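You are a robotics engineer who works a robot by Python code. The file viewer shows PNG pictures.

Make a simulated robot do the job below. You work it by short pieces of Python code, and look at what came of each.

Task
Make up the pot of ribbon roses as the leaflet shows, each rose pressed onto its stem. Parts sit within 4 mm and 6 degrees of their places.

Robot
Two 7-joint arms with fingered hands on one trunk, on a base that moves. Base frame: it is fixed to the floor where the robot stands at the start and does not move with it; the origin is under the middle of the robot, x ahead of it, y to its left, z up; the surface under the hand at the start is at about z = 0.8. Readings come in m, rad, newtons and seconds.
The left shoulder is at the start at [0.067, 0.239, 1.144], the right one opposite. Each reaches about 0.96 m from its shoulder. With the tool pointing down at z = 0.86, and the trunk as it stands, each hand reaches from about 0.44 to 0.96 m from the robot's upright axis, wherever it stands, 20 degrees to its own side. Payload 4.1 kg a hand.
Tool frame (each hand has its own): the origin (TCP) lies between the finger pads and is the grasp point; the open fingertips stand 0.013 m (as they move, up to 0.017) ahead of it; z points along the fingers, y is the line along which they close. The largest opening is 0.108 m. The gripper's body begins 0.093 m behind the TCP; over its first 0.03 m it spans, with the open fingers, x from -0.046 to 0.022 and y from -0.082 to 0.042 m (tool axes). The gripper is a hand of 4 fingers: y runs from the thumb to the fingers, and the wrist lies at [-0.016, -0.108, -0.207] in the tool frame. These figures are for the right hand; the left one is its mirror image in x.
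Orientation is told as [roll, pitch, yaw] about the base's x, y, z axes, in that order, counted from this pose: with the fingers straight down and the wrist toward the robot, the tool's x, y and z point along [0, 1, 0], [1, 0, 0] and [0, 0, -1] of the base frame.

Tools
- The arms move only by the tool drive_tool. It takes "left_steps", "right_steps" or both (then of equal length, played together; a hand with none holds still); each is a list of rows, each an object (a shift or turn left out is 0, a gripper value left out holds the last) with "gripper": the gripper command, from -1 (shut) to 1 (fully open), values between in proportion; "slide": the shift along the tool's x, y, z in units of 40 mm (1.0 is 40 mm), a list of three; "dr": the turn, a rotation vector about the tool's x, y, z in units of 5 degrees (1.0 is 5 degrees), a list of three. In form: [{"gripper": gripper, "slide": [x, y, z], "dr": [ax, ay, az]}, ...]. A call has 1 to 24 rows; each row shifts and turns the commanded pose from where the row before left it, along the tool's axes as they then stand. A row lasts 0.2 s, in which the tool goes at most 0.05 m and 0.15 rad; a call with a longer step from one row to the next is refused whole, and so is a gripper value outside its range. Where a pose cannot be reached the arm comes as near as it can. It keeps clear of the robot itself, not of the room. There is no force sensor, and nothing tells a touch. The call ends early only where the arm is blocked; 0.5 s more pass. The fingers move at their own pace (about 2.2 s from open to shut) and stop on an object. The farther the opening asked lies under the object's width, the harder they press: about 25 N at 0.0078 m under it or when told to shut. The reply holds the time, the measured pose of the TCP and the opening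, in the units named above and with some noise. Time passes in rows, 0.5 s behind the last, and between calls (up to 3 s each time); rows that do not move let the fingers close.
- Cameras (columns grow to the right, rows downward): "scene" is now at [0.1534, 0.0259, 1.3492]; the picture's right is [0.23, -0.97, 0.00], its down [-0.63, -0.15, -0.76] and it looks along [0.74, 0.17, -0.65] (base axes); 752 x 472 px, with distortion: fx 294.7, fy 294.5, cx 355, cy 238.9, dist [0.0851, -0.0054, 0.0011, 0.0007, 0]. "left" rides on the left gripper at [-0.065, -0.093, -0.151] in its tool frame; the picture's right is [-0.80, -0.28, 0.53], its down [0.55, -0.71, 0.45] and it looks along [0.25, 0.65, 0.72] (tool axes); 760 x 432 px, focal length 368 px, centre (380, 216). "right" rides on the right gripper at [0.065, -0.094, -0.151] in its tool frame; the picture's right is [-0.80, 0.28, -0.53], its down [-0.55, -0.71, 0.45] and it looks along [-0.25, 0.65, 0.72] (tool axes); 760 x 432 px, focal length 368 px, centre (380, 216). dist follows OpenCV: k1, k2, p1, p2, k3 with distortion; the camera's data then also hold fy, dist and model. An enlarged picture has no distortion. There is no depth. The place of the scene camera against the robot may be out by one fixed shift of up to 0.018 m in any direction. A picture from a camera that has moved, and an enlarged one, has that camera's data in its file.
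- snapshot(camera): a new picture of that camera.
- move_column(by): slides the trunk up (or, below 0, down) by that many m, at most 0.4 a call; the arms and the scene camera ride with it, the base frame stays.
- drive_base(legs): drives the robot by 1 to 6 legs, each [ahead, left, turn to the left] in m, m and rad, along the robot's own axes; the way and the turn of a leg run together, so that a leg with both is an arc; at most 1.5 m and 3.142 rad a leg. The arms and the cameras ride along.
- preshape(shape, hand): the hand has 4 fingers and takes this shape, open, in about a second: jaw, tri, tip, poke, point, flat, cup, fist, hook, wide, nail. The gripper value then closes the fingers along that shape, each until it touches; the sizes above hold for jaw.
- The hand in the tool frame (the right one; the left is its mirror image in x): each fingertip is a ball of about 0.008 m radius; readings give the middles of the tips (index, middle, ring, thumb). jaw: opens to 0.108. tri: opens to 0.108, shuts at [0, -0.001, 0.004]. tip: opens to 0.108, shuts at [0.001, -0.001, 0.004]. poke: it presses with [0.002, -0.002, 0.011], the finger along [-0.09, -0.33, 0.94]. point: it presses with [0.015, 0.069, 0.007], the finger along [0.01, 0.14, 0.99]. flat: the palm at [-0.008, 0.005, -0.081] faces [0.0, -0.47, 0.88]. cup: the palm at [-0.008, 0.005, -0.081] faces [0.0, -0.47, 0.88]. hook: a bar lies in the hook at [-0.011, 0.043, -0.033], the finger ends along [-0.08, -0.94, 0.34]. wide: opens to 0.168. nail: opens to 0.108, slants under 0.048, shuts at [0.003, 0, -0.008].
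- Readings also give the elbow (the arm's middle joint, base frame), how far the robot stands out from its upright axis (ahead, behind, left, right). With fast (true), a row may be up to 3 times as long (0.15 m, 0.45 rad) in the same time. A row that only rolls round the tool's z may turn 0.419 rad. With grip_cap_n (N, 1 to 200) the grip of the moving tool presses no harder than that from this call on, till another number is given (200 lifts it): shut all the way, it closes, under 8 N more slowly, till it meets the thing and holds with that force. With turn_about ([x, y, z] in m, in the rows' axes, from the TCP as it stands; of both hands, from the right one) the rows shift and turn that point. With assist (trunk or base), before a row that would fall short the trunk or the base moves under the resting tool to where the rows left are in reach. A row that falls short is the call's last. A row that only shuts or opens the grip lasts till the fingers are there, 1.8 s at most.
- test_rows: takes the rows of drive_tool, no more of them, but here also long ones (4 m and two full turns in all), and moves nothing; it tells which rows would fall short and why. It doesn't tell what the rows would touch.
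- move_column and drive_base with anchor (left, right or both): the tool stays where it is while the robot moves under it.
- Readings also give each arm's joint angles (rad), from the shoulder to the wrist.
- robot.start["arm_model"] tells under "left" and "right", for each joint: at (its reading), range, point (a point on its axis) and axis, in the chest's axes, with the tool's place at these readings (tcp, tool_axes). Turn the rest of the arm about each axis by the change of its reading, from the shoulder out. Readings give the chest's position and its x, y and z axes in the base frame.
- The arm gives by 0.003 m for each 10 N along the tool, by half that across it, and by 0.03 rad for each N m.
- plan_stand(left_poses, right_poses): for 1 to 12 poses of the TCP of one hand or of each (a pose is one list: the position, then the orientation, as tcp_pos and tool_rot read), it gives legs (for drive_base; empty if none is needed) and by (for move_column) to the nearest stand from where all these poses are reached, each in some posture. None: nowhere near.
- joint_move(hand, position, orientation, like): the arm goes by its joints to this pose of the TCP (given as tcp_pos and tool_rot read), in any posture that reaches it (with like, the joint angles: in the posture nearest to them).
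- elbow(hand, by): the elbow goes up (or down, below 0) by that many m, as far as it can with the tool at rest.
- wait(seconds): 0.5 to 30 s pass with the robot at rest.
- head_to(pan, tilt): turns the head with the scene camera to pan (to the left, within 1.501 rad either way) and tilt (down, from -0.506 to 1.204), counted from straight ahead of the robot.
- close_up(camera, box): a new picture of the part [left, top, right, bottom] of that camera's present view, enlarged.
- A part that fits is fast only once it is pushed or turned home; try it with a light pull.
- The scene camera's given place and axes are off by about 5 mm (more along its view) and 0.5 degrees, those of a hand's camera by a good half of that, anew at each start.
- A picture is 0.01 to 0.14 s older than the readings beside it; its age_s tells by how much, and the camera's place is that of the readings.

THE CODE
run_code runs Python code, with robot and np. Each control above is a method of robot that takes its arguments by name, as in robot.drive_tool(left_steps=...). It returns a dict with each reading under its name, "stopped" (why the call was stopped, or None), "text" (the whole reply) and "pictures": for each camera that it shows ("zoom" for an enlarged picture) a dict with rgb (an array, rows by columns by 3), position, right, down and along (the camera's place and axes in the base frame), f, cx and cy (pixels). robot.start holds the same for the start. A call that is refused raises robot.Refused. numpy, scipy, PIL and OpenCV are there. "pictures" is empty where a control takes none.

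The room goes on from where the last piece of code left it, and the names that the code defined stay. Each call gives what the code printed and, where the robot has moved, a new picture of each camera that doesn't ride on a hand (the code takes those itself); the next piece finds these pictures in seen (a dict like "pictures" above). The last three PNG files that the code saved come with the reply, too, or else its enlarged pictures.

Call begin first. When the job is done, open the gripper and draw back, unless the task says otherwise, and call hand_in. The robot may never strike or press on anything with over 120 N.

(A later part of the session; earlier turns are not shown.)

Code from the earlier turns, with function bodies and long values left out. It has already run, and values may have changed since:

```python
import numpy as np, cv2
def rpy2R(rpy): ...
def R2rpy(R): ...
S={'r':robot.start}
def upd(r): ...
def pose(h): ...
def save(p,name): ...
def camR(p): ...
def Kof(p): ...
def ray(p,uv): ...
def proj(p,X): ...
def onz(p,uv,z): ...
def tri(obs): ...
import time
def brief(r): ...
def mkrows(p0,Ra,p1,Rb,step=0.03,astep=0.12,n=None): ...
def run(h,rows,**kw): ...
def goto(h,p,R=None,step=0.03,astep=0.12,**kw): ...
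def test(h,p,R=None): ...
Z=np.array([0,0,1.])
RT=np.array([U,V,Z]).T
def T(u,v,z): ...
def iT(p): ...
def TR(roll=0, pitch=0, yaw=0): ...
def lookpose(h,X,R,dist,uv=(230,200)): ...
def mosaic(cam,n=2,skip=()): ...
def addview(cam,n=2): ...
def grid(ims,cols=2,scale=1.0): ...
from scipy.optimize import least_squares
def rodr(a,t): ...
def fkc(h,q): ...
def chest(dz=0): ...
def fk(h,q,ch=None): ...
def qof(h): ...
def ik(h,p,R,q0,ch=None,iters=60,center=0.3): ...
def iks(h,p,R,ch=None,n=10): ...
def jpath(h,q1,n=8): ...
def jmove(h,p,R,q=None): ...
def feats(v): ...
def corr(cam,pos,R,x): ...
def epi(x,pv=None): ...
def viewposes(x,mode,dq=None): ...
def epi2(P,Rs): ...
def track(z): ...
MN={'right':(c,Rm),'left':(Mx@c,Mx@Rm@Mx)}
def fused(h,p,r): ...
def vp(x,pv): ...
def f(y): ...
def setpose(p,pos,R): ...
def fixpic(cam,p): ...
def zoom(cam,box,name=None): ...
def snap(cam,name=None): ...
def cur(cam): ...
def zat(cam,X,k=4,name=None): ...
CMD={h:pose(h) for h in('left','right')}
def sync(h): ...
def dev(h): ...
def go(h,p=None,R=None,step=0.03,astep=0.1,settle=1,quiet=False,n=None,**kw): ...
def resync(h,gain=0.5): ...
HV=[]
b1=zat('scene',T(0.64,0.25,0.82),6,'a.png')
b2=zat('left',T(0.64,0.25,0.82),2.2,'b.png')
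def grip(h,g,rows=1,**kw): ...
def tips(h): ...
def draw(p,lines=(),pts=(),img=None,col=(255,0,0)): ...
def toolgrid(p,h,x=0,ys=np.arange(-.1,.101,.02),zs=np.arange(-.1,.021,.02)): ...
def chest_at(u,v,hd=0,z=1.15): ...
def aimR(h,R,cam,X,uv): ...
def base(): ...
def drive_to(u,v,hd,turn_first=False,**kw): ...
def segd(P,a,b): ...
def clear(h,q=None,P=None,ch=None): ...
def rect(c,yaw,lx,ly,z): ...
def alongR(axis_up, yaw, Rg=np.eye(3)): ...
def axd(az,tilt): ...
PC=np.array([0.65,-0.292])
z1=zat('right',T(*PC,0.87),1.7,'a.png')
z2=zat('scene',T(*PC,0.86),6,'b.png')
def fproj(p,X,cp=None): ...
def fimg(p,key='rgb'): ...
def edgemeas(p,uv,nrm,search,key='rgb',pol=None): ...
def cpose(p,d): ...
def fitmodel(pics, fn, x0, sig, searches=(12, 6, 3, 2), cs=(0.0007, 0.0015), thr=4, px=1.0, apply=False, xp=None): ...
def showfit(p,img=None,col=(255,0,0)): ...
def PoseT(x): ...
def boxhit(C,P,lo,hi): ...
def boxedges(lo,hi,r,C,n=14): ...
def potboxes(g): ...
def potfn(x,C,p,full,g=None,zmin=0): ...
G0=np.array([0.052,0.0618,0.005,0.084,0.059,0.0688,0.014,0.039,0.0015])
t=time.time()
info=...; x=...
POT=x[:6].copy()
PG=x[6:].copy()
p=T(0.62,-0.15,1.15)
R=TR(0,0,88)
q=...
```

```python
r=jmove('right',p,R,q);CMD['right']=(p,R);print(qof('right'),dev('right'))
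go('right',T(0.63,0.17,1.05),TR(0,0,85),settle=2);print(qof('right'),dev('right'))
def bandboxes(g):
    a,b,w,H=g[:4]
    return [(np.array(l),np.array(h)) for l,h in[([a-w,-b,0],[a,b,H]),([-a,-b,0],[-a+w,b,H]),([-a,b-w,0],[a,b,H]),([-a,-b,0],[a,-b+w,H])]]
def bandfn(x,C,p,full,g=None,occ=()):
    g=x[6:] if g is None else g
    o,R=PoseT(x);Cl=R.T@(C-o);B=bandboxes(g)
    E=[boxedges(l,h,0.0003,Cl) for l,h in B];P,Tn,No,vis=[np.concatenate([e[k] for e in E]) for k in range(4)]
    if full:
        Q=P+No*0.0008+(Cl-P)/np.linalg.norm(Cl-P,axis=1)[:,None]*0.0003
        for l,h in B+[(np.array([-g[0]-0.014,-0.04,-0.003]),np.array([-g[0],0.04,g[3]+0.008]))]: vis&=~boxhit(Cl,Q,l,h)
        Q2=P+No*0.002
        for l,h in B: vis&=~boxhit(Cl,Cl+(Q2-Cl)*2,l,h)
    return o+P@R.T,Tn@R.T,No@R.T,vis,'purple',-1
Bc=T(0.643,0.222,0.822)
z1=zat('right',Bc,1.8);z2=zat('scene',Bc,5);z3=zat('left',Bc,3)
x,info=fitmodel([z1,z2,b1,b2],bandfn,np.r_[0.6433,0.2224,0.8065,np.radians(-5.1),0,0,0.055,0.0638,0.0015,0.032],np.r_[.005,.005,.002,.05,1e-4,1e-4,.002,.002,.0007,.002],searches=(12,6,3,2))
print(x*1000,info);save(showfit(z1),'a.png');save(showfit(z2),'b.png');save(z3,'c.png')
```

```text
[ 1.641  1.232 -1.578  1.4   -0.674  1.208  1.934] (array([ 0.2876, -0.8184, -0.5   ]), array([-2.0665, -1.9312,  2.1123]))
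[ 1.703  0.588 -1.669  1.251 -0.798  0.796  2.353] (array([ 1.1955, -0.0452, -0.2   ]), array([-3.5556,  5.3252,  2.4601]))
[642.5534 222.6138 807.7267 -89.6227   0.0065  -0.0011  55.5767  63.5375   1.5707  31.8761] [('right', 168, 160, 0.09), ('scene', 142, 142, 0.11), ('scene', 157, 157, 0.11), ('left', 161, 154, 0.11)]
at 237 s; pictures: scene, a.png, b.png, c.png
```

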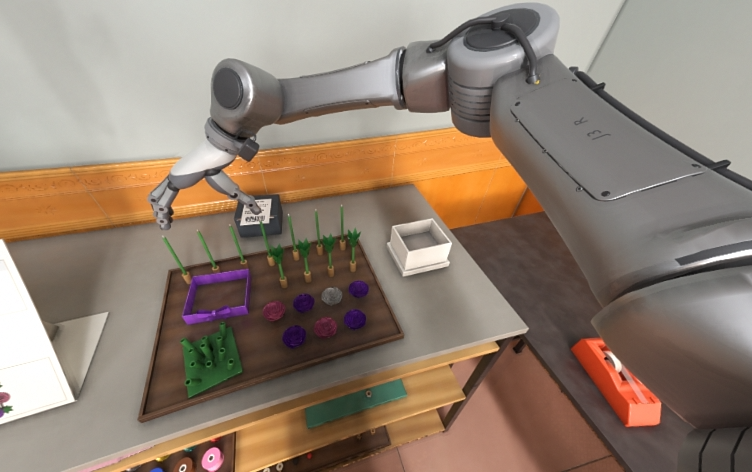

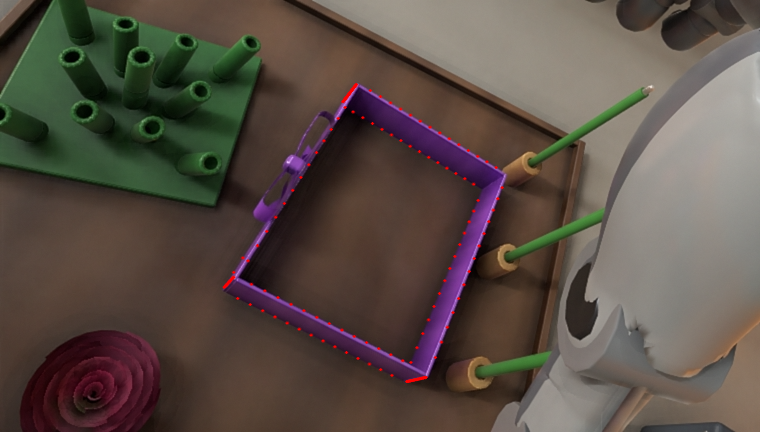

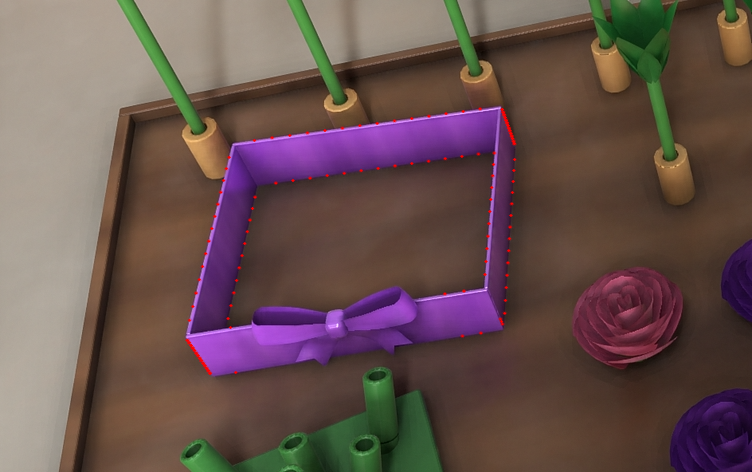

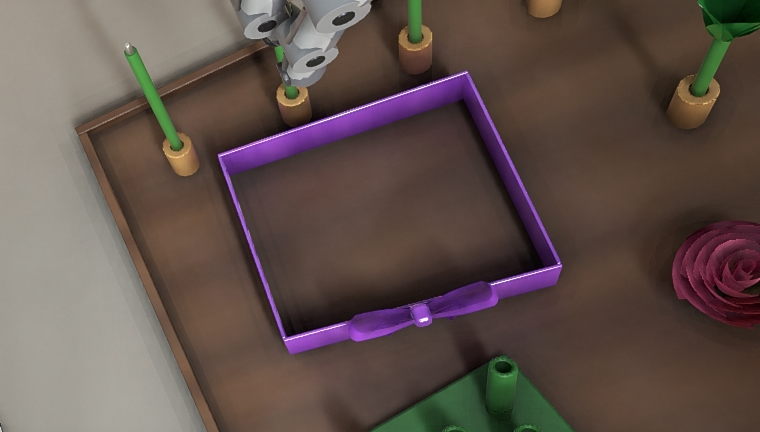

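```python
BG=x[6:].copy();BAND=x[:6].copy()
Rb=TR(0,0,90+np.degrees(BAND[3]));pb=T(BAND[0],BAND[1],0.828)+Rb@[0.008,0,0]
grip('right',0.79)
go('right',pb+[0,0,0.2],Rb);resync('right');go('right',pb+[0,0,0.1],Rb,step=0.025)
save(snap('scene'),'a.png')
go('right',pb+[0,0,0.03],Rb,step=0.02);print(dev('right'),qof('right'))
z2=zat('scene',Bc+[0,0,0.05],3);z1=snap('right')
xb,info=fitmodel([z1,z2],lambda x,C,p,f:bandfn(x,C,p,f,BG),BAND,[.005,.005,.001,.05,1e-4,1e-4],searches=(6,3,2));print(xb*1000,info)
save(showfit(z1),'a.png');save(showfit(z2),'b.png')
```

```text
(array([-1.5896, -0.7952, -0.6   ]), array([ 0.9053, -1.0865, -2.1742])) [ 1.445  0.321 -1.738  1.    -0.84   0.614  2.211]
[641.9604 222.365  807.7507 -90.365    0.0095   0.    ] [('right', 151, 75, 0.12), ('scene', 142, 121, 0.13)]
at 241 s; pictures: scene, a.png, b.png
```

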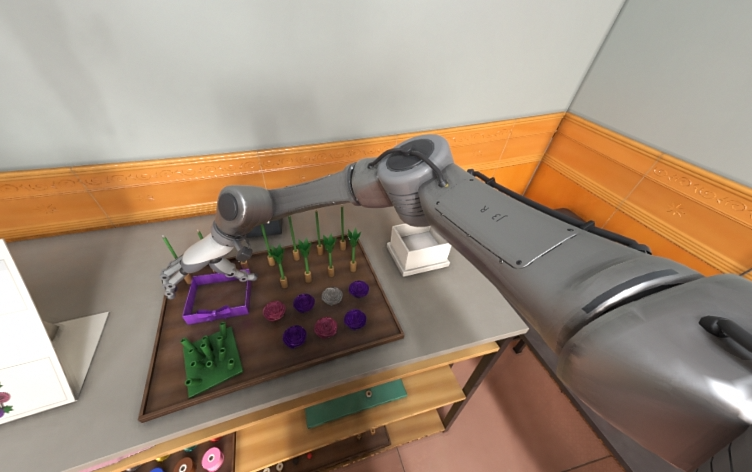

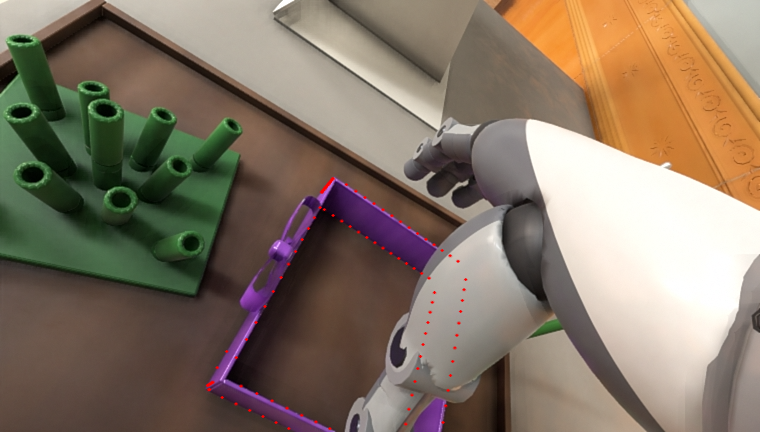

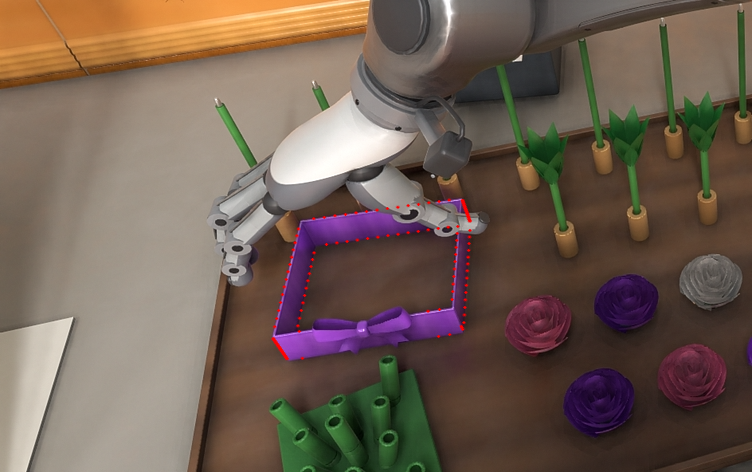

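```python
go('right',pb,step=0.012)
r=grip('right',0.2,rows=3,grip_cap_n=10);print(brief(r),tips('right'),dev('right'))
if 0.118<r['right_opening']<0.135:
    r=go('right',pb+[0,0,0.05],step=0.012,settle=2);print(brief(r),tips('right'),dev('right'))
z2=zat('scene',Bc+[0,0,0.06],4,'a.png');z1=snap('right','b.png')
```

```text
l: [0.4049 0.4643 1.2797] [-0.006  0.174  0.39 ] op 0.1076 | r: [0.5728 0.3508 0.8297] [-0.002 -0.005  1.687] op 0.132 | t 244.3 stopped None [[  9.4  70.1  -0.8]
 [ -9.9  68.5   0.1]
 [-26.7  68.8  -3.1]
 [ -8.  -73.7  -3.7]] (array([-1.2417,  0.3576,  1.7   ]), array([ 4.7958, -2.4495, -4.1787]))
l: [0.405  0.4643 1.2797] [-0.006  0.174  0.39 ] op 0.1076 | r: [0.5726 0.3508 0.8768] [-0.002  0.     1.689] op 0.132 | t 246.2 stopped None [[  9.4  70.1  -0.8]
 [ -9.6  67.4  -0.1]
 [-28.   67.8  -2.9]
 [ -9.3 -75.4  -3.9]] (array([-1.4373,  0.3993, -1.2   ]), array([-0.1812, -1.9918, -2.1737]))
at 246 s; pictures: scene, a.png, b.png
```

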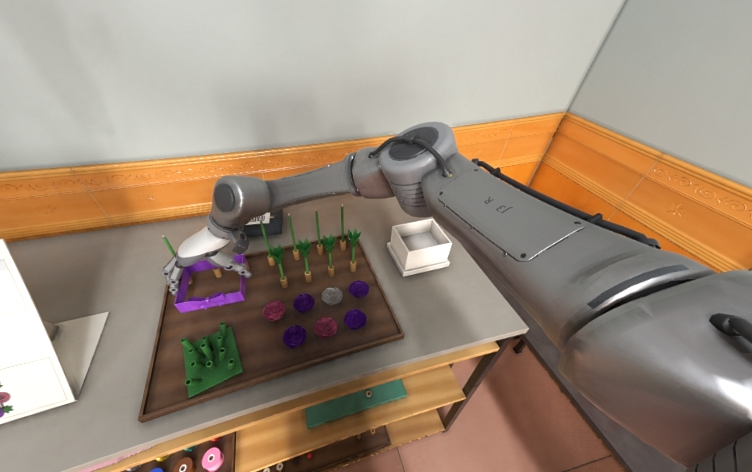

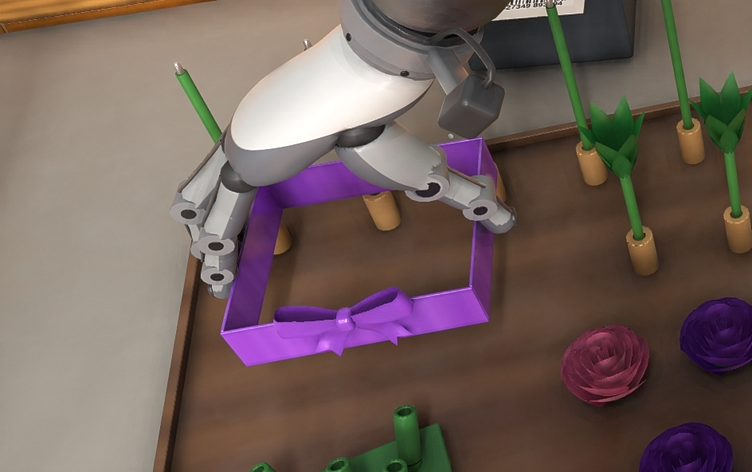

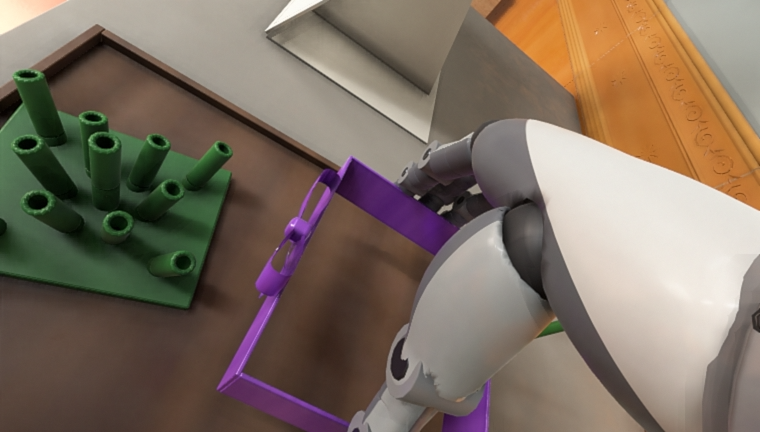

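```python
go('right',pb+[0,0,0.21],step=0.025)
Rb=TR(0,0,90+np.degrees(POT[3]));pp=T(POT[0],POT[1],0.93)+Rb@[0.008,0,0]
go('right',pp+[0,0,0.11],Rb,step=0.03)
go('right',pp,step=0.02,settle=2);print(dev('right'),qof('right'))
def obsposes(h,cam,X,uv=None,q0=None,ch=None):
    uv=uv or ((570,190) if h=='left' else (190,190));out=[]
    p,R=aimR(h,TR(0,0,0),cam,X,uv);w=(X-cam)/np.linalg.norm(X-cam)
    for a in range(-180,180,20):
        Rn=rodr(w,np.radians(a))@R;pn=cam-Rn@MN[h][0]
        q,e,m=ik(h,pn,Rn,qof(h) if q0 is None else q0,ch,iters=30)
        if e<0.002: out.append((m,a,pn,Rn,q))
    return sorted(out,key=lambda o:-o[0])
for cam in[T(0.55,0.1,1.2),T(0.65,0.1,1.2),T(0.45,0.1,1.15)]:
    for m,a,pn,Rn,q in obsposes('left',cam,T(0.647,-0.292,0.89))[:4]:
        print(iT(cam),round(m,2),a,iT(pn).round(2),q.round(2),iT(fk('left',q)[2][[3,5]]).round(2).tolist())
print(qof('left'))
```

```text
(array([-1.2273,  0.8308,  0.5   ]), array([-2.0072,  1.9928, -4.7852])) [ 1.222  1.204 -1.583  1.131 -0.63   1.175  1.41 ]
[0.55 0.1  1.2 ] 0.85 -20 [0.59 0.04 1.03] [ 1.41  0.9  -1.41  1.67 -1.46  0.62 -2.  ] [[0.42, 0.5, 1.24], [0.55, 0.2, 1.19]]
[0.55 0.1  1.2 ] 0.76 -40 [0.55 0.03 1.03] [ 1.43  0.92 -1.45  1.75 -1.45  0.64 -1.62] [[0.41, 0.5, 1.25], [0.53, 0.2, 1.19]]
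[0.55 0.1  1.2 ] 0.68 -60 [0.53 0.01 1.03] [ 1.45  0.92 -1.48  1.83 -1.42  0.64 -1.25] [[0.41, 0.5, 1.26], [0.5, 0.19, 1.19]]
[0.55 0.1  1.2 ] 0.67 -180 [ 0.54 -0.09  1.17] [ 1.74  0.8  -1.63  1.84 -0.63  0.32  0.37] [[0.43, 0.43, 1.34], [0.5, 0.11, 1.29]]
[0.65 0.1  1.2 ] 1.06 -60 [0.59 0.02 1.04] [ 1.39  0.8  -1.41  1.46 -1.    0.91 -1.74] [[0.43, 0.47, 1.22], [0.61, 0.19, 1.19]]
[0.65 0.1  1.2 ] 1.05 -180 [ 0.62 -0.08  1.17] [ 1.63  0.7  -1.52  1.45 -0.38  0.75  0.12] [[0.45, 0.41, 1.29], [0.62, 0.12, 1.29]]
[0.65 0.1  1.2 ] 0.98 -160 [ 0.59 -0.07  1.16] [ 1.59  0.74 -1.49  1.53 -0.5   0.79 -0.14] [[0.45, 0.43, 1.28], [0.6, 0.13, 1.28]]
[0.65 0.1  1.2 ] 0.98 -80 [0.57 0.   1.06] [ 1.42  0.82 -1.43  1.54 -0.94  0.9  -1.37] [[0.43, 0.47, 1.23], [0.59, 0.18, 1.21]]
[0.45 0.1  1.15] 0.55 20 [0.58 0.03 1.03] [ 1.37  0.93 -1.29  1.96 -2.31  0.59 -1.9 ] [[0.41, 0.51, 1.24], [0.48, 0.19, 1.17]]
[0.45 0.1  1.15] 0.54 40 [0.6  0.02 1.06] [ 1.45  0.92 -1.31  1.93 -2.32  0.53 -2.19] [[0.41, 0.5, 1.26], [0.49, 0.18, 1.19]]
[0.45 0.1  1.15] 0.51 0 [0.56 0.04 1.01] [ 1.33  0.94 -1.3   2.   -2.31  0.65 -1.58] [[0.4, 0.52, 1.22], [0.46, 0.2, 1.15]]
[0.45 0.1  1.15] 0.5 60 [0.6  0.01 1.09] [ 1.56  0.91 -1.38  1.93 -2.36  0.45 -2.39] [[0.42, 0.49, 1.3], [0.49, 0.17, 1.21]]
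[ 1.967  1.557 -1.354  1.855 -1.398  1.604 -2.236]
at 255 s; pictures: scene
```

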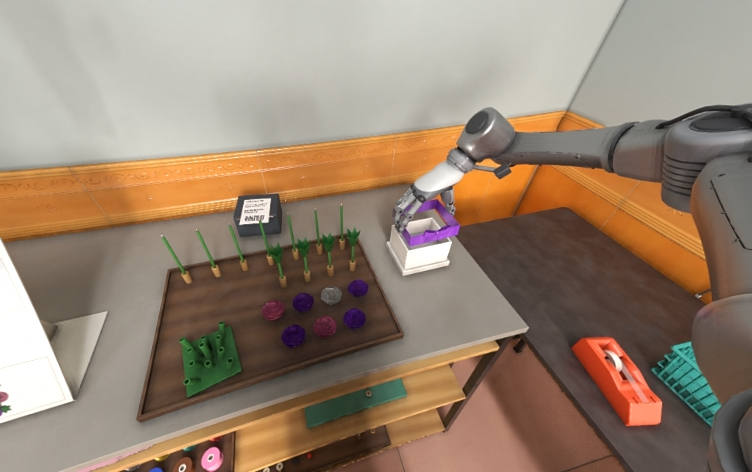

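```python
grip('left',-0.8)
o=[o for o in obsposes('left',T(0.65,0.1,1.22),T(0.647,-0.292,0.89)) if o[1]==-60][0]
print(test('left',o[2]+[0,0,0.1],o[3]).split('\n')[0])
go('left',o[2]+[0,0,0.1],o[3]);go('left',o[2],settle=3);print(clear('left'),dev('left'))
def both(x,C,p,f):
    a=potfn(np.r_[x[6:10],0,0],C,p,f,PG);b=bandfn(x[:6],C,p,f,BG)
    return a,b
def multi(fns):
    def fn(x,C,p,f):
        E=fns(x,C,p,f);out=[np.concatenate([e[k] for e in E]) for k in range(4)]
        return out+[[(len(e[0]),e[4],e[5]) for e in E],None]
    return fn
_em=edgemeas
def edgemeas(p,uv,nrm,search,key='rgb',pol=None):
    if isinstance(key,str): return _em(p,uv,nrm,search,key,pol)
    i=0;ms=[];ss=[]
    for n,k,po in key:
        m,s=_em(p,uv[i:i+n],nrm[i:i+n],search,k,po);ms.append(m);ss.append(s);i+=n
    return np.vstack(ms),np.concatenate(ss)
Xc=T(0.647,-0.292,0.88)
zs=[zat('scene',Xc,5),zat('left',Xc,3),snap('right')]
t=iT(CMD['right'][0])
xb,info=fitmodel(zs,lambda x,C,p,f:bandfn(x,C,p,f,BG),np.r_[POT[0],POT[1]+0.002,t[2]-0.02,POT[3],0,0],[.005,.005,.005,.05,.1,.1],searches=(20,10,5,3));print(xb*1000,info)
xx,info=fitmodel(zs,multi(both),np.r_[xb,POT[:4]],[.005,.005,.005,.05,.1,.1,.005,.005,.001,.03],searches=(6,3,2));print(xx*1000,info)
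for z,n in zip(zs,'abc'): save(showfit(z),n+'.png')
```

```text
every row is in reach
[0.195 0.126 0.146 0.249 0.291] (array([-0.2802,  2.801 ,  0.0479]), array([ 0.7858,  3.1412, -2.6008]))
[ 647.7224 -295.528   906.7206    9.5267  -40.3233  -30.8881] [('scene', 136, 104, 0.13), ('left', 153, 125, 0.1), ('right', 144, 67, 0.25)]
[ 647.7219 -295.3286  907.1687   10.5653  -39.5933  -30.5825  647.1221 -292.0425  800.0316    5.1181] [('scene', 277, 241, 0.21), ('left', 291, 244, 0.2), ('right', 284, 114, 0.23)]
at 264 s; pictures: scene, a.png, b.png, c.png
```

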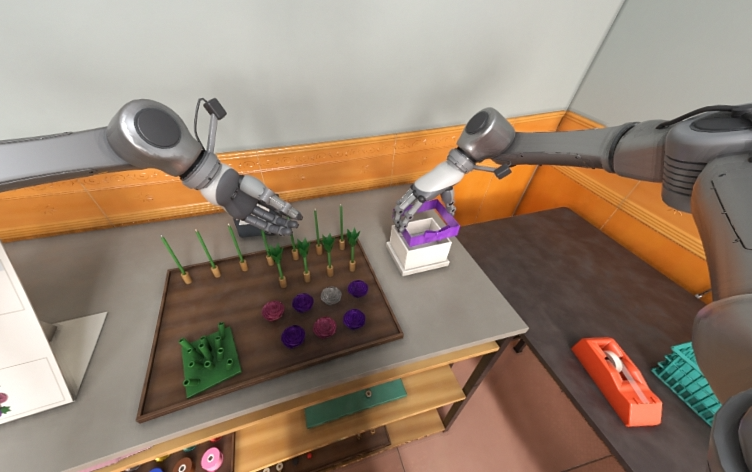

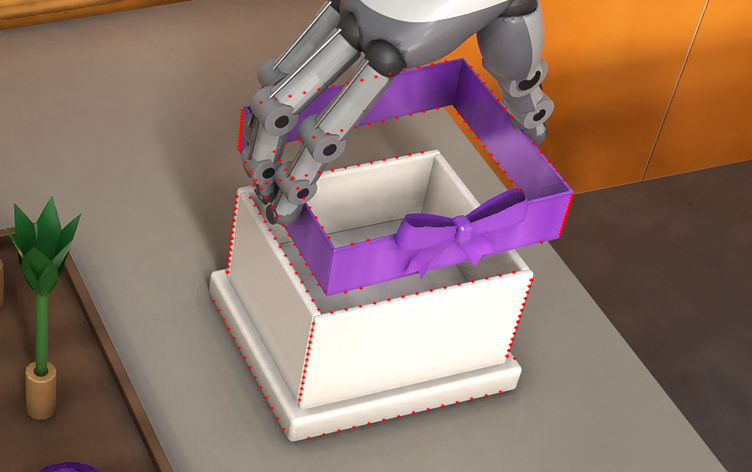

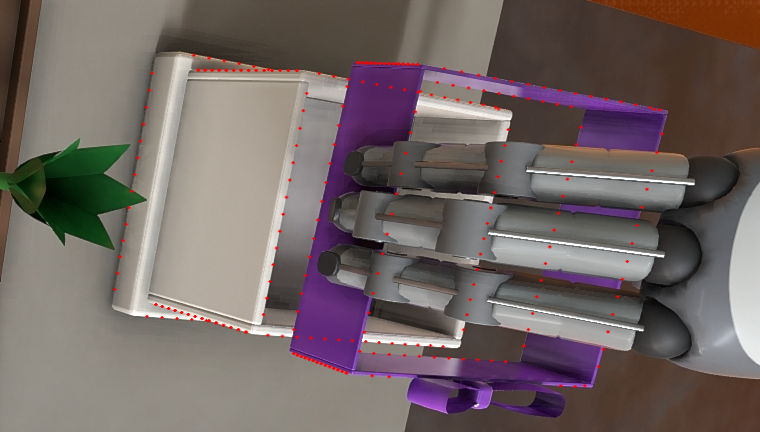

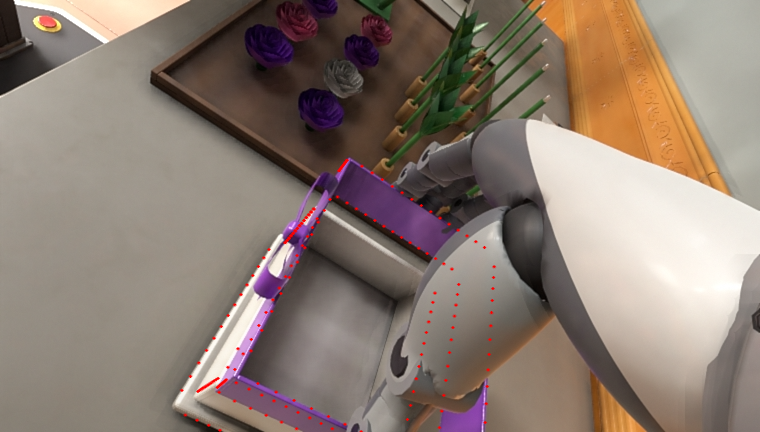

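```python
def moveobj(h,cur_,tgt,**kw):
    (o,R),(o2,R2)=cur_,tgt;D=R2@R.T;p,Rt=CMD[h]
    return go(h,o2+D@(p-o),D@Rt,**kw)
def bandtgt(xx,dz): return np.r_[xx[6],xx[7],xx[8]+PG[3]+dz,xx[9],0,0]
def bandlook(x0):
    zs=[zat('scene',Xc,5),zat('left',Xc,3),snap('right')]
    xx,info=fitmodel(zs,multi(both),x0,[.005,.005,.005,.05,.1,.1,.005,.005,.001,.03],searches=(10,5,3,2));print(xx*1000,info)
    print('rel',(xx[:6]-bandtgt(xx,0))*1000)
    for z,n in zip(zs[:2],'ab'): save(z,n+'.png')
    return xx
tg=bandtgt(xx,0.004);moveobj('right',PoseT(xx),PoseT(tg),step=0.008,astep=0.02,settle=3);print(dev('right'))
xx=bandlook(np.r_[tg,xx[6:]])
```

```text
(array([ 0.5654, -1.7039,  0.5732]), array([2.5604, 4.2124, 4.0482]))
[ 647.3291 -292.1013  888.2795   10.5563    3.3362   -1.652   647.8006 -292.809   799.9226    8.9991] [('scene', 277, 218, 0.33), ('left', 290, 227, 0.23), ('right', 299, 118, 0.5)]
rel [-0.4715  0.7077  4.4658  1.5572  3.3362 -1.652 ]
at 266 s; pictures: scene, a.png, b.png
```

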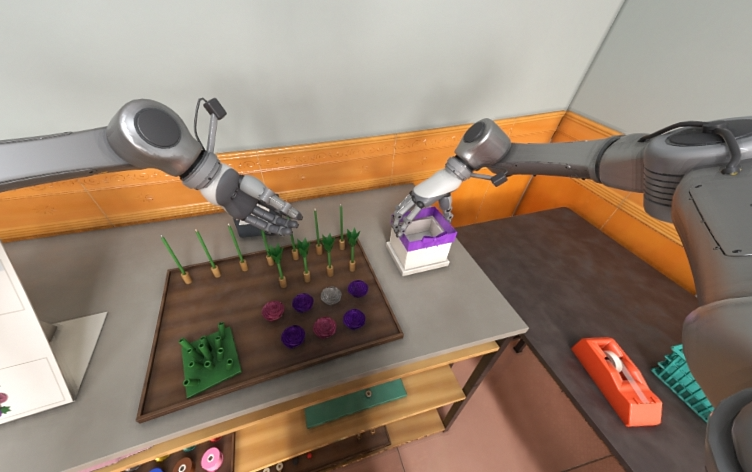

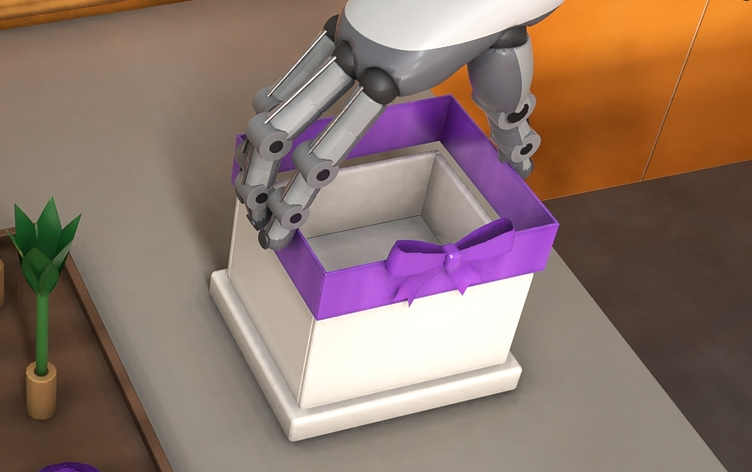

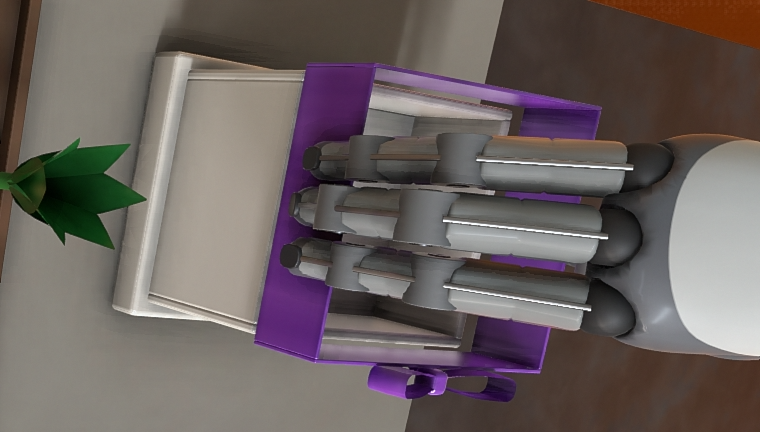

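```python
tg=xx[:6].copy();tg[0]+=0.0001;tg[1]-=0.0003;tg[3]-=0.003;tg[4:]=0
moveobj('right',PoseT(xx),PoseT(tg),settle=0)
go('right',CMD['right'][0]-[0,0,0.014],step=0.003,settle=2);print(dev('right'));tg[2]-=0.014
xx=bandlook(np.r_[tg,xx[6:]])
```

```text
(array([-0.565 , -0.3751, -0.0322]), array([5.9211, 2.5937, 7.0363]))
[ 647.3717 -291.5999  874.2522   12.0432    4.6477   -3.8778  647.4387 -292.2683  800.4477    8.4704] [('scene', 277, 205, 0.34), ('left', 291, 211, 0.3), ('right', 284, 118, 0.29)]
rel [ -0.067    0.6684 -10.0867   3.5728   4.6477  -3.8778]
at 269 s; pictures: scene, a.png, b.png
```

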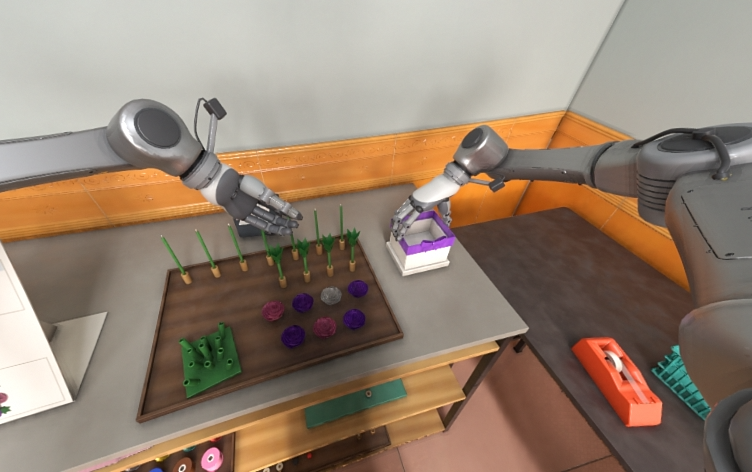

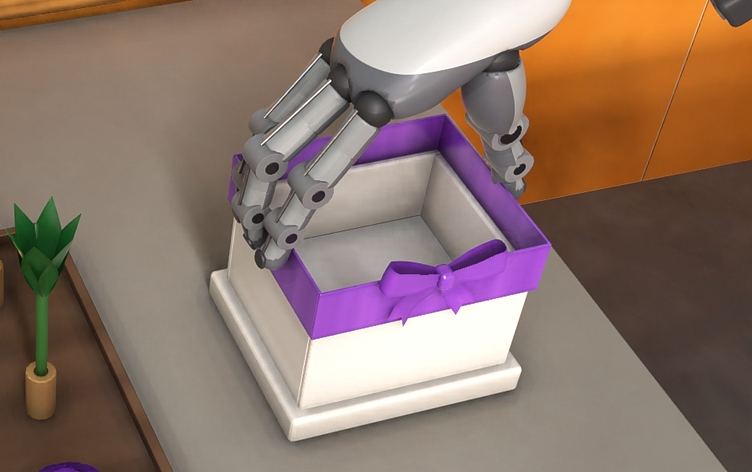

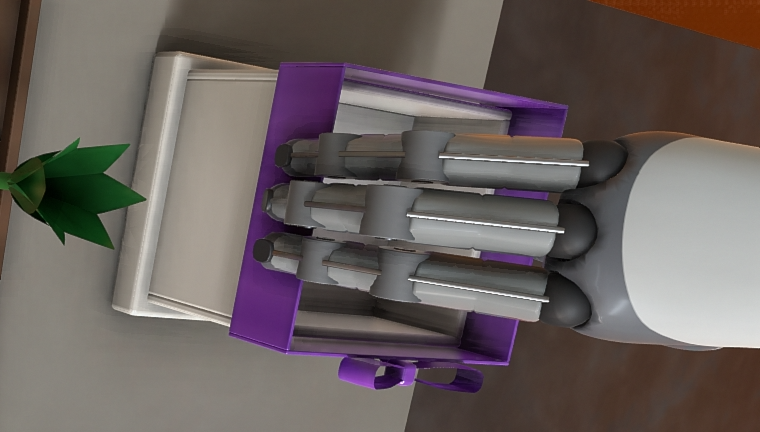

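```python
for k in range(3):
    go('right',CMD['right'][0]-[0,0,0.009],step=0.004,settle=1);d=dev('right');print(d,S['r']['right_opening'])
    if d[0][2]>2.2: break
a=zat('scene',Xc,5)
grip('right',0.8,rows=3)
b=zat('scene',Xc,5);save(a,'a.png');save(b,'b.png');zat('left',Xc,3,'c.png')
```

```text
(array([-0.7959, -0.0192, -0.2322]), array([6.9231, 3.5892, 6.0771])) 0.131
(array([-1.248 , -1.661 , -1.2322]), array([5.92  , 1.5974, 7.9973])) 0.1313
(array([-0.1609,  0.5612,  0.5678]), array([5.9211, 2.5937, 7.0363])) 0.1318
at 275 s; pictures: scene, a.png, b.png, c.png
```

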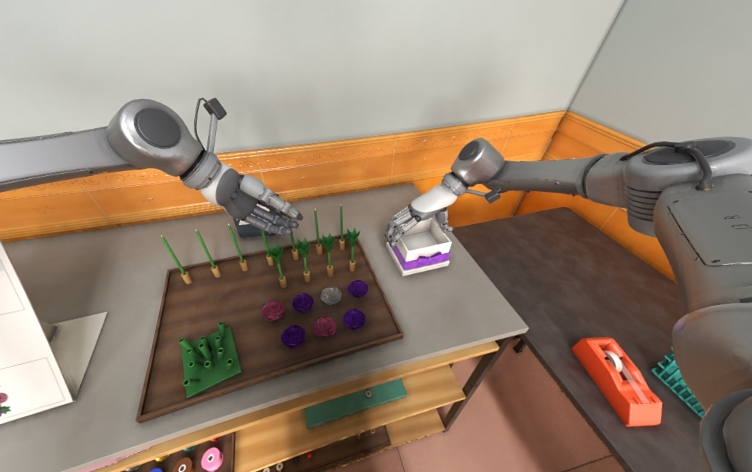

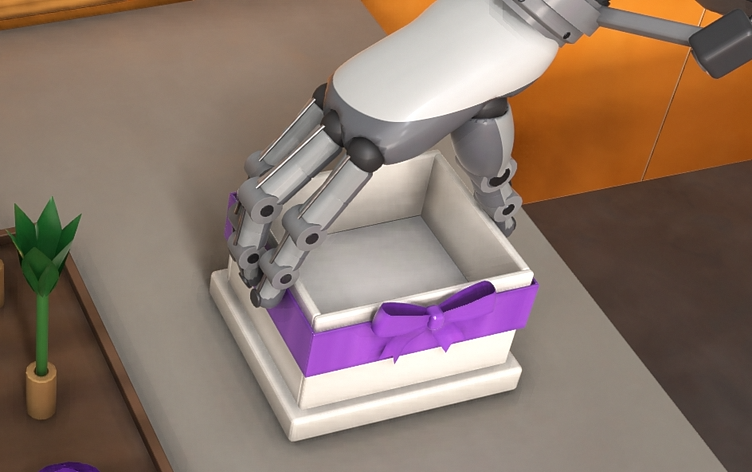

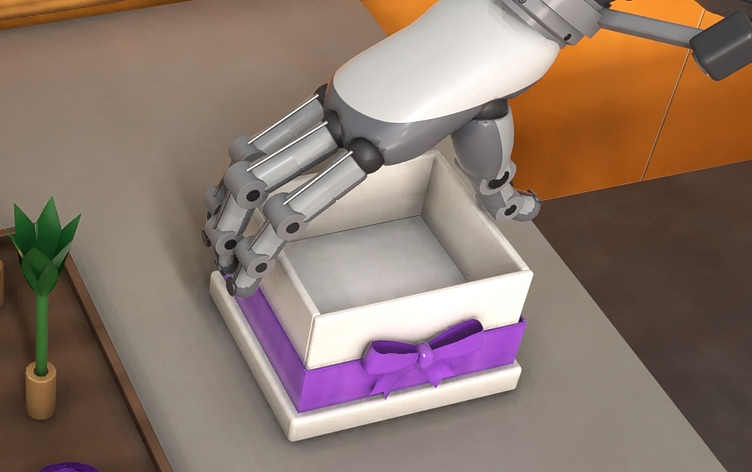

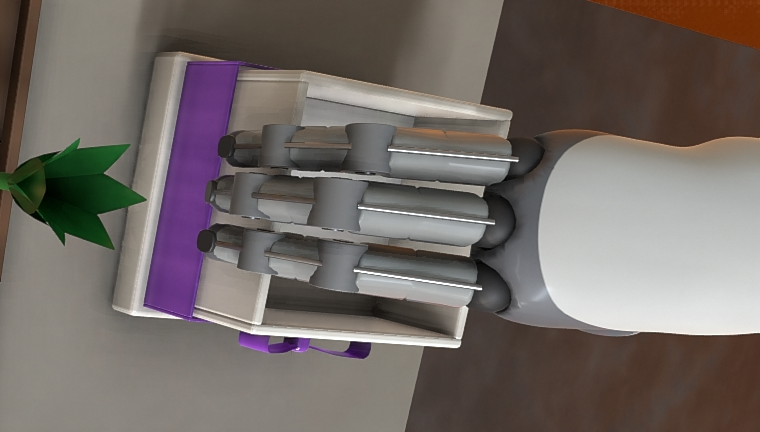

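```python
go('right',CMD['right'][0]+[0,0,0.06],step=0.012)
go('right',T(0.62,-0.25,1.12))
zs=[zat('scene',Xc-[0,0,0.03],6),zat('left',Xc-[0,0,0.03],3.5)]
def both2(x,C,p,f):
    a=list(potfn(np.r_[x[6:10],0,0],C,p,f,PG));b=list(bandfn(x[:6],C,p,f,BG))
    if f:
        o,R=PoseT(np.r_[x[6:10],0,0]);Cl=R.T@(C-o)
        Pl=(b[0]+b[2]*0.001-o)@R;b[3]=b[3]&~boxhit(Cl,Pl,np.array([-PG[0],-PG[1],0]),np.array([PG[0],PG[1],PG[3]]))
        Pl=(a[0]+a[2]*0.001-o)@R;a[3]=a[3]&~(boxhit(Cl,Pl,np.array([-BG[0]-.001,-BG[1]-.001,PG[6]]),np.array([BG[0]+.001,BG[1]+.001,PG[6]+0.034])))
    return a,b
xx,info=fitmodel(zs,multi(both2),np.r_[xx[6],xx[7],0.8162,xx[9],0,0,xx[6:]],[.005,.005,.005,.05,.1,.1,.005,.005,.001,.03],searches=(10,5,3,2));print(xx*1000,info,'band bottom over foot top',(xx[2]-xx[8]-PG[6])*1000)
save(showfit(zs[0]),'a.png');POT=np.r_[xx[6:10],0,0]
LOBS=CMD['left']
go('left',LOBS[0]+[0,0,0.12]);go('left',T(0.5,0.5,1.28),TR(0,10,10));LPARK=CMD['left']
p=T(0.6,-0.15,1.13);R=TR(0,0,-10)
q,e,m=ik('right',p,R,[1.9,1.2,-1.7,1.8,-1.8,1.1,-1.9]);print(q,e,m);jpath('right',q,6)
```

```text
[ 648.0548 -292.1317  817.3826    5.9902   -4.5722   -3.9955  647.1245 -291.3487  799.987     1.2913] [('scene', 193, 192, 0.22), ('left', 185, 183, 0.22)] band bottom over foot top 1.7234876322215555
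[ 1.8707  1.2695 -1.6179  1.9014 -1.7869  1.2184 -1.8721] 3.925231146709438e-17 0.6118298661708745
tcp [ 0.62 -0.25  1.12] wrist [ 0.64 -0.37  1.32] elbow [ 0.32 -0.46  1.31]
tcp [ 0.64 -0.24  1.11] wrist [ 0.62 -0.31  1.33] elbow [ 0.32 -0.46  1.32]
tcp [ 0.65 -0.2   1.12] wrist [ 0.59 -0.25  1.34] elbow [ 0.32 -0.45  1.34]
tcp [ 0.64 -0.16  1.13] wrist [ 0.56 -0.21  1.34] elbow [ 0.32 -0.44  1.36]
tcp [ 0.62 -0.14  1.13] wrist [ 0.53 -0.17  1.34] elbow [ 0.32 -0.43  1.38]
tcp [ 0.6  -0.15  1.13] wrist [ 0.49 -0.15  1.34] elbow [ 0.32 -0.43  1.4 ]
at 284 s; pictures: scene, a.png
```

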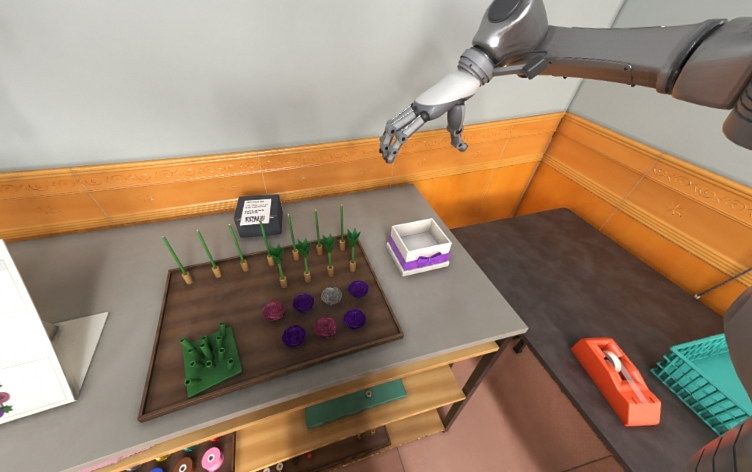

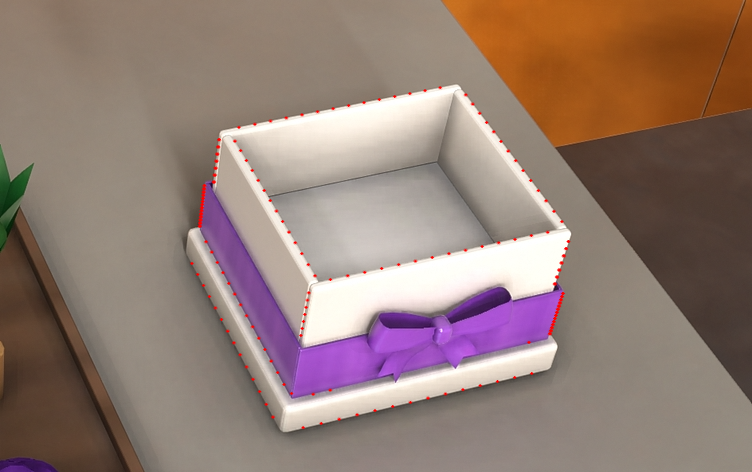

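```python
r=jmove('right',p,R,q);CMD['right']=(p,R)
upd(robot.preshape(shape='tri',hand='right'));grip('right',-0.3)
Hc=T(0.494,0.235,0.84);HV2=[]
for a,d,uv in [((10,-10,40),0.33,(200,200)),((0,-20,0),0.33,(200,200)),((0,15,0),0.33,(220,220))]:
    R=TR(*a);p=lookpose('right',Hc,R,d,uv);print(iT(p),test('right',p,R).split('\n')[0])
```

```text
[0.5157 0.0761 0.9394] every row is in reach
[0.3851 0.1209 0.9436] every row is in reach
[0.4688 0.142  0.991 ] every row is in reach
at 292 s; pictures: scene
```

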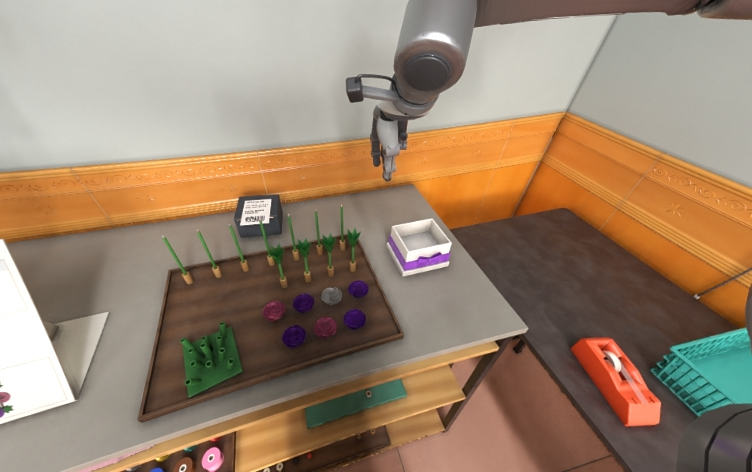

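```python
for a,d,uv in [((10,-10,40),0.33,(200,200)),((0,5,0),0.33,(220,220))]:
    R=TR(*a);p=lookpose('right',Hc,R,d,uv)
    go('right',np.r_[p[:2],1.03],R);go('right',p,settle=3);HV2.append(zat('right',Hc,2.4))
HV2.append(zat('scene',Hc,6))
# holder model; g: a,b,t, zc, rb,rm,zm, cbx,cby,cmx,cmy,cz, ro,ri
HG0=np.array([0.046,0.0543,0.005,0.061, 0.018,0.029,0.040, 0.026,0.033,0.036,0.0445,0.0395, 0.0066,0.004])
RAZ=[90,30,-30,-90,-150,150]
def tubes(g):
    a,b,t,zc,rb,rm,zm,cbx,cby,cmx,cmy,cz=g[:12]
    Bs=[[0,0,t]];Ms=[[0,0,zc]]
    for az in np.radians(RAZ): Bs.append([rb*np.cos(az),rb*np.sin(az),t]);Ms.append([rm*np.cos(az),rm*np.sin(az),zm])
    for sx,sy in[(1,1),(1,-1),(-1,-1),(-1,1)]: Bs.append([sx*cbx,sy*cby,t]);Ms.append([sx*cmx,sy*cmy,cz])
    Bs,Ms=np.array(Bs,float),np.array(Ms,float);A=Ms-Bs;return Bs,Ms,A/np.linalg.norm(A,axis=1)[:,None]
def caphit(C,P,a,b,r):
    # does segment C->P pass within r of segment a-b (cylinder, no caps beyond ends)
    d=P-C;e=b-a;w=C-a;A=(d*d).sum(1);B=d@e;Cc=e@e;D=d@w;E=e@w
    t=np.clip((A*E-B*D)/(A*Cc-B*B+1e-15),0,1);s=np.clip((B*t-D)/A,0,1)
    return np.linalg.norm(C+s[:,None]*d-(a+t[:,None]*e),axis=1)<r
def perp(a):
    e1=np.cross(a,[1.,0,0] if abs(a[0])<0.8 else [0,1.,0]);e1/=np.linalg.norm(e1);return e1,np.cross(a,e1)
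def holderfn(x,C,p,full,g=None,plate=True,sides=True,mouths=range(11),occ=None):
    g=x[6:] if g is None else g
    o,R=PoseT(x);Cl=R.T@(C-o);Bs,Ms,A=tubes(g);ro,ri=g[12:14];E=[]
    def fin(P,Tn,No,vis,own,key,pol):
        if full:
            for k in range(11): vis=vis&((own==k)|~caphit(Cl,P+No*0.0005,Bs[k],Ms[k]-A[k]*0.002,ro+0.0005))
            if occ: vis=vis&~occ(C,o+P@R.T)
        E.append((o+P@R.T,Tn@R.T,No@R.T,vis,key,pol))
    th=np.linspace(0,2*np.pi,12,endpoint=False);P=[];Tn=[];No=[];own=[]
    for k in mouths:
        e1,e2=perp(A[k]);n=np.outer(np.cos(th),e1)+np.outer(np.sin(th),e2)
        P.append(Ms[k]+ri*n);No.append(n);Tn.append(np.cross(A[k],n));own+=[k]*12
    fin(np.vstack(P),np.vstack(Tn),np.vstack(No),np.ones(len(own),bool),np.array(own),'lum',1)
    if sides:
        s=np.linspace(0.15,0.92,7);P=[];Tn=[];No=[];own=[]
        for k in range(11):
            m=np.cross(A[k],Ms[k]-Cl);m/=np.linalg.norm(m)
            for sg in(-1,1): P.append(Bs[k]+np.outer(s,Ms[k]-Bs[k])+sg*ro*m);Tn.append(np.tile(A[k],(7,1)));No.append(np.tile(sg*m,(7,1)));own+=[k]*7
        fin(np.vstack(P),np.vstack(Tn),np.vstack(No),np.ones(len(own),bool),np.array(own),'rgb',None)
    if plate:
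        P,Tn,No,vis=boxedges(np.array([-g[0],-g[1],0]),np.array([g[0],g[1],g[2]]),0.001,Cl)
        fin(P,Tn,No,vis,np.full(len(P),-1),'green',-1)
    return E
HX=np.r_[0.4942,0.2348,0.8067,np.radians(11.6-90),0,0]
pics=[HV[0],HV[2],HV[3]]+HV2
for p in pics: p['cs']=(0.001,0.002)
x,info=fitmodel(pics,multi(lambda x,C,p,f:holderfn(x,C,p,f,HG0,sides=False)),HX,[.003,.003,.002,.03,1e-4,1e-4],searches=(10,5));print(x*1000,info)
x,info=fitmodel(pics,multi(holderfn),np.r_[x,HG0],np.r_[.003,.003,.002,.03,1e-4,1e-4,[.002]*12,.001,.001],searches=(12,8,5,3,2),thr=2.5);print(x*1000,info)
for p,n in zip(HV2,'abc'): save(showfit(p),n+'.png')
```

```text
[  492.6659   234.6459   809.0838 -1359.8058     0.0266     0.0089] [('left', 184, 63, 1.86), ('left', 182, 114, 1.03), ('scene', 180, 87, 1.54), ('right', 166, 89, 1.38), ('right', 180, 86, 1.58), ('scene', 179, 66, 1.84)]
[  493.7467   234.988    807.4525 -1360.8055     0.0289     0.022     46.8655    54.8223     5.5292    58.8622    19.0397    29.1407    38.5139
    28.1322    34.9457    35.9931    44.775     38.3364     5.7561     3.3009] [('left', 340, 267, 0.15), ('left', 339, 318, 0.17), ('scene', 333, 328, 0.14), ('right', 311, 301, 0.22), ('right', 334, 315, 0.2), ('scene', 326, 306, 0.18)]
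at 300 s; pictures: scene, a.png, b.png, c.png
```

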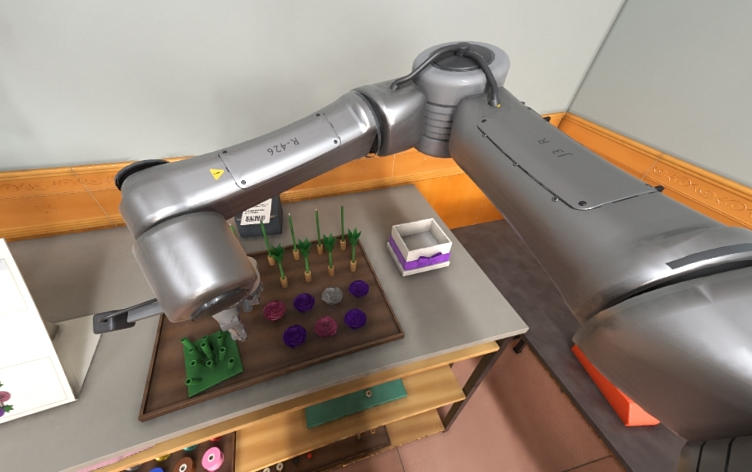

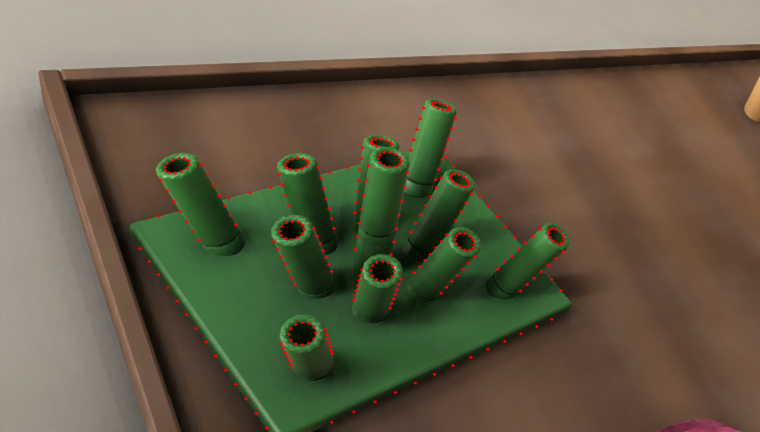

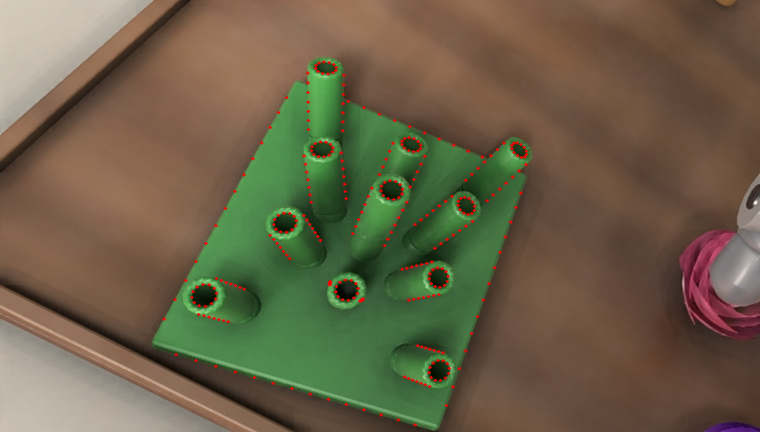

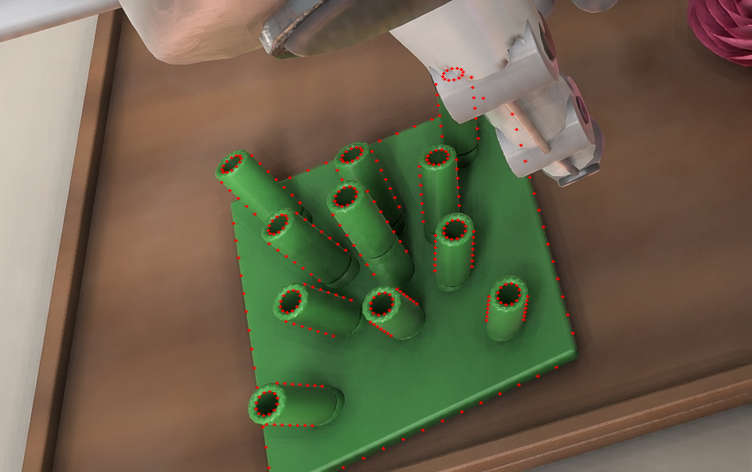

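```python
HG=x[6:].copy();HX=x[:6].copy()
Rh=TR(0,0,12);ph=T(HX[0],HX[1],0.8635)-Rh@[0,0.0015,0]
grip('right',-0.45)
go('right',ph+[0,0,0.1],Rh);resync('right');go('right',ph+[0,0,0.025],step=0.02,settle=2);print(dev('right'),qof('right'))
zs=[zat('right',Hc,1.6),zat('scene',Hc,5)]
x,info=fitmodel(zs,multi(lambda x,C,p,f:holderfn(x,C,p,f,HG)),HX,[.003,.003,.001,.03,1e-4,1e-4],searches=(8,4,2));print(x*1000,info)
save(showfit(zs[0]),'a.png')
```

```text
(array([-0.8484,  0.5479,  1.3   ]), array([ 1.5712, -0.1765,  0.2815])) [ 1.576  0.23  -1.534  1.696 -2.288  1.361 -1.415]
[  492.7846   234.8334   807.6392 -1360.3595     0.0378     0.0261] [('right', 325, 269, 0.22), ('scene', 326, 252, 0.22)]
at 304 s; pictures: scene, a.png
```

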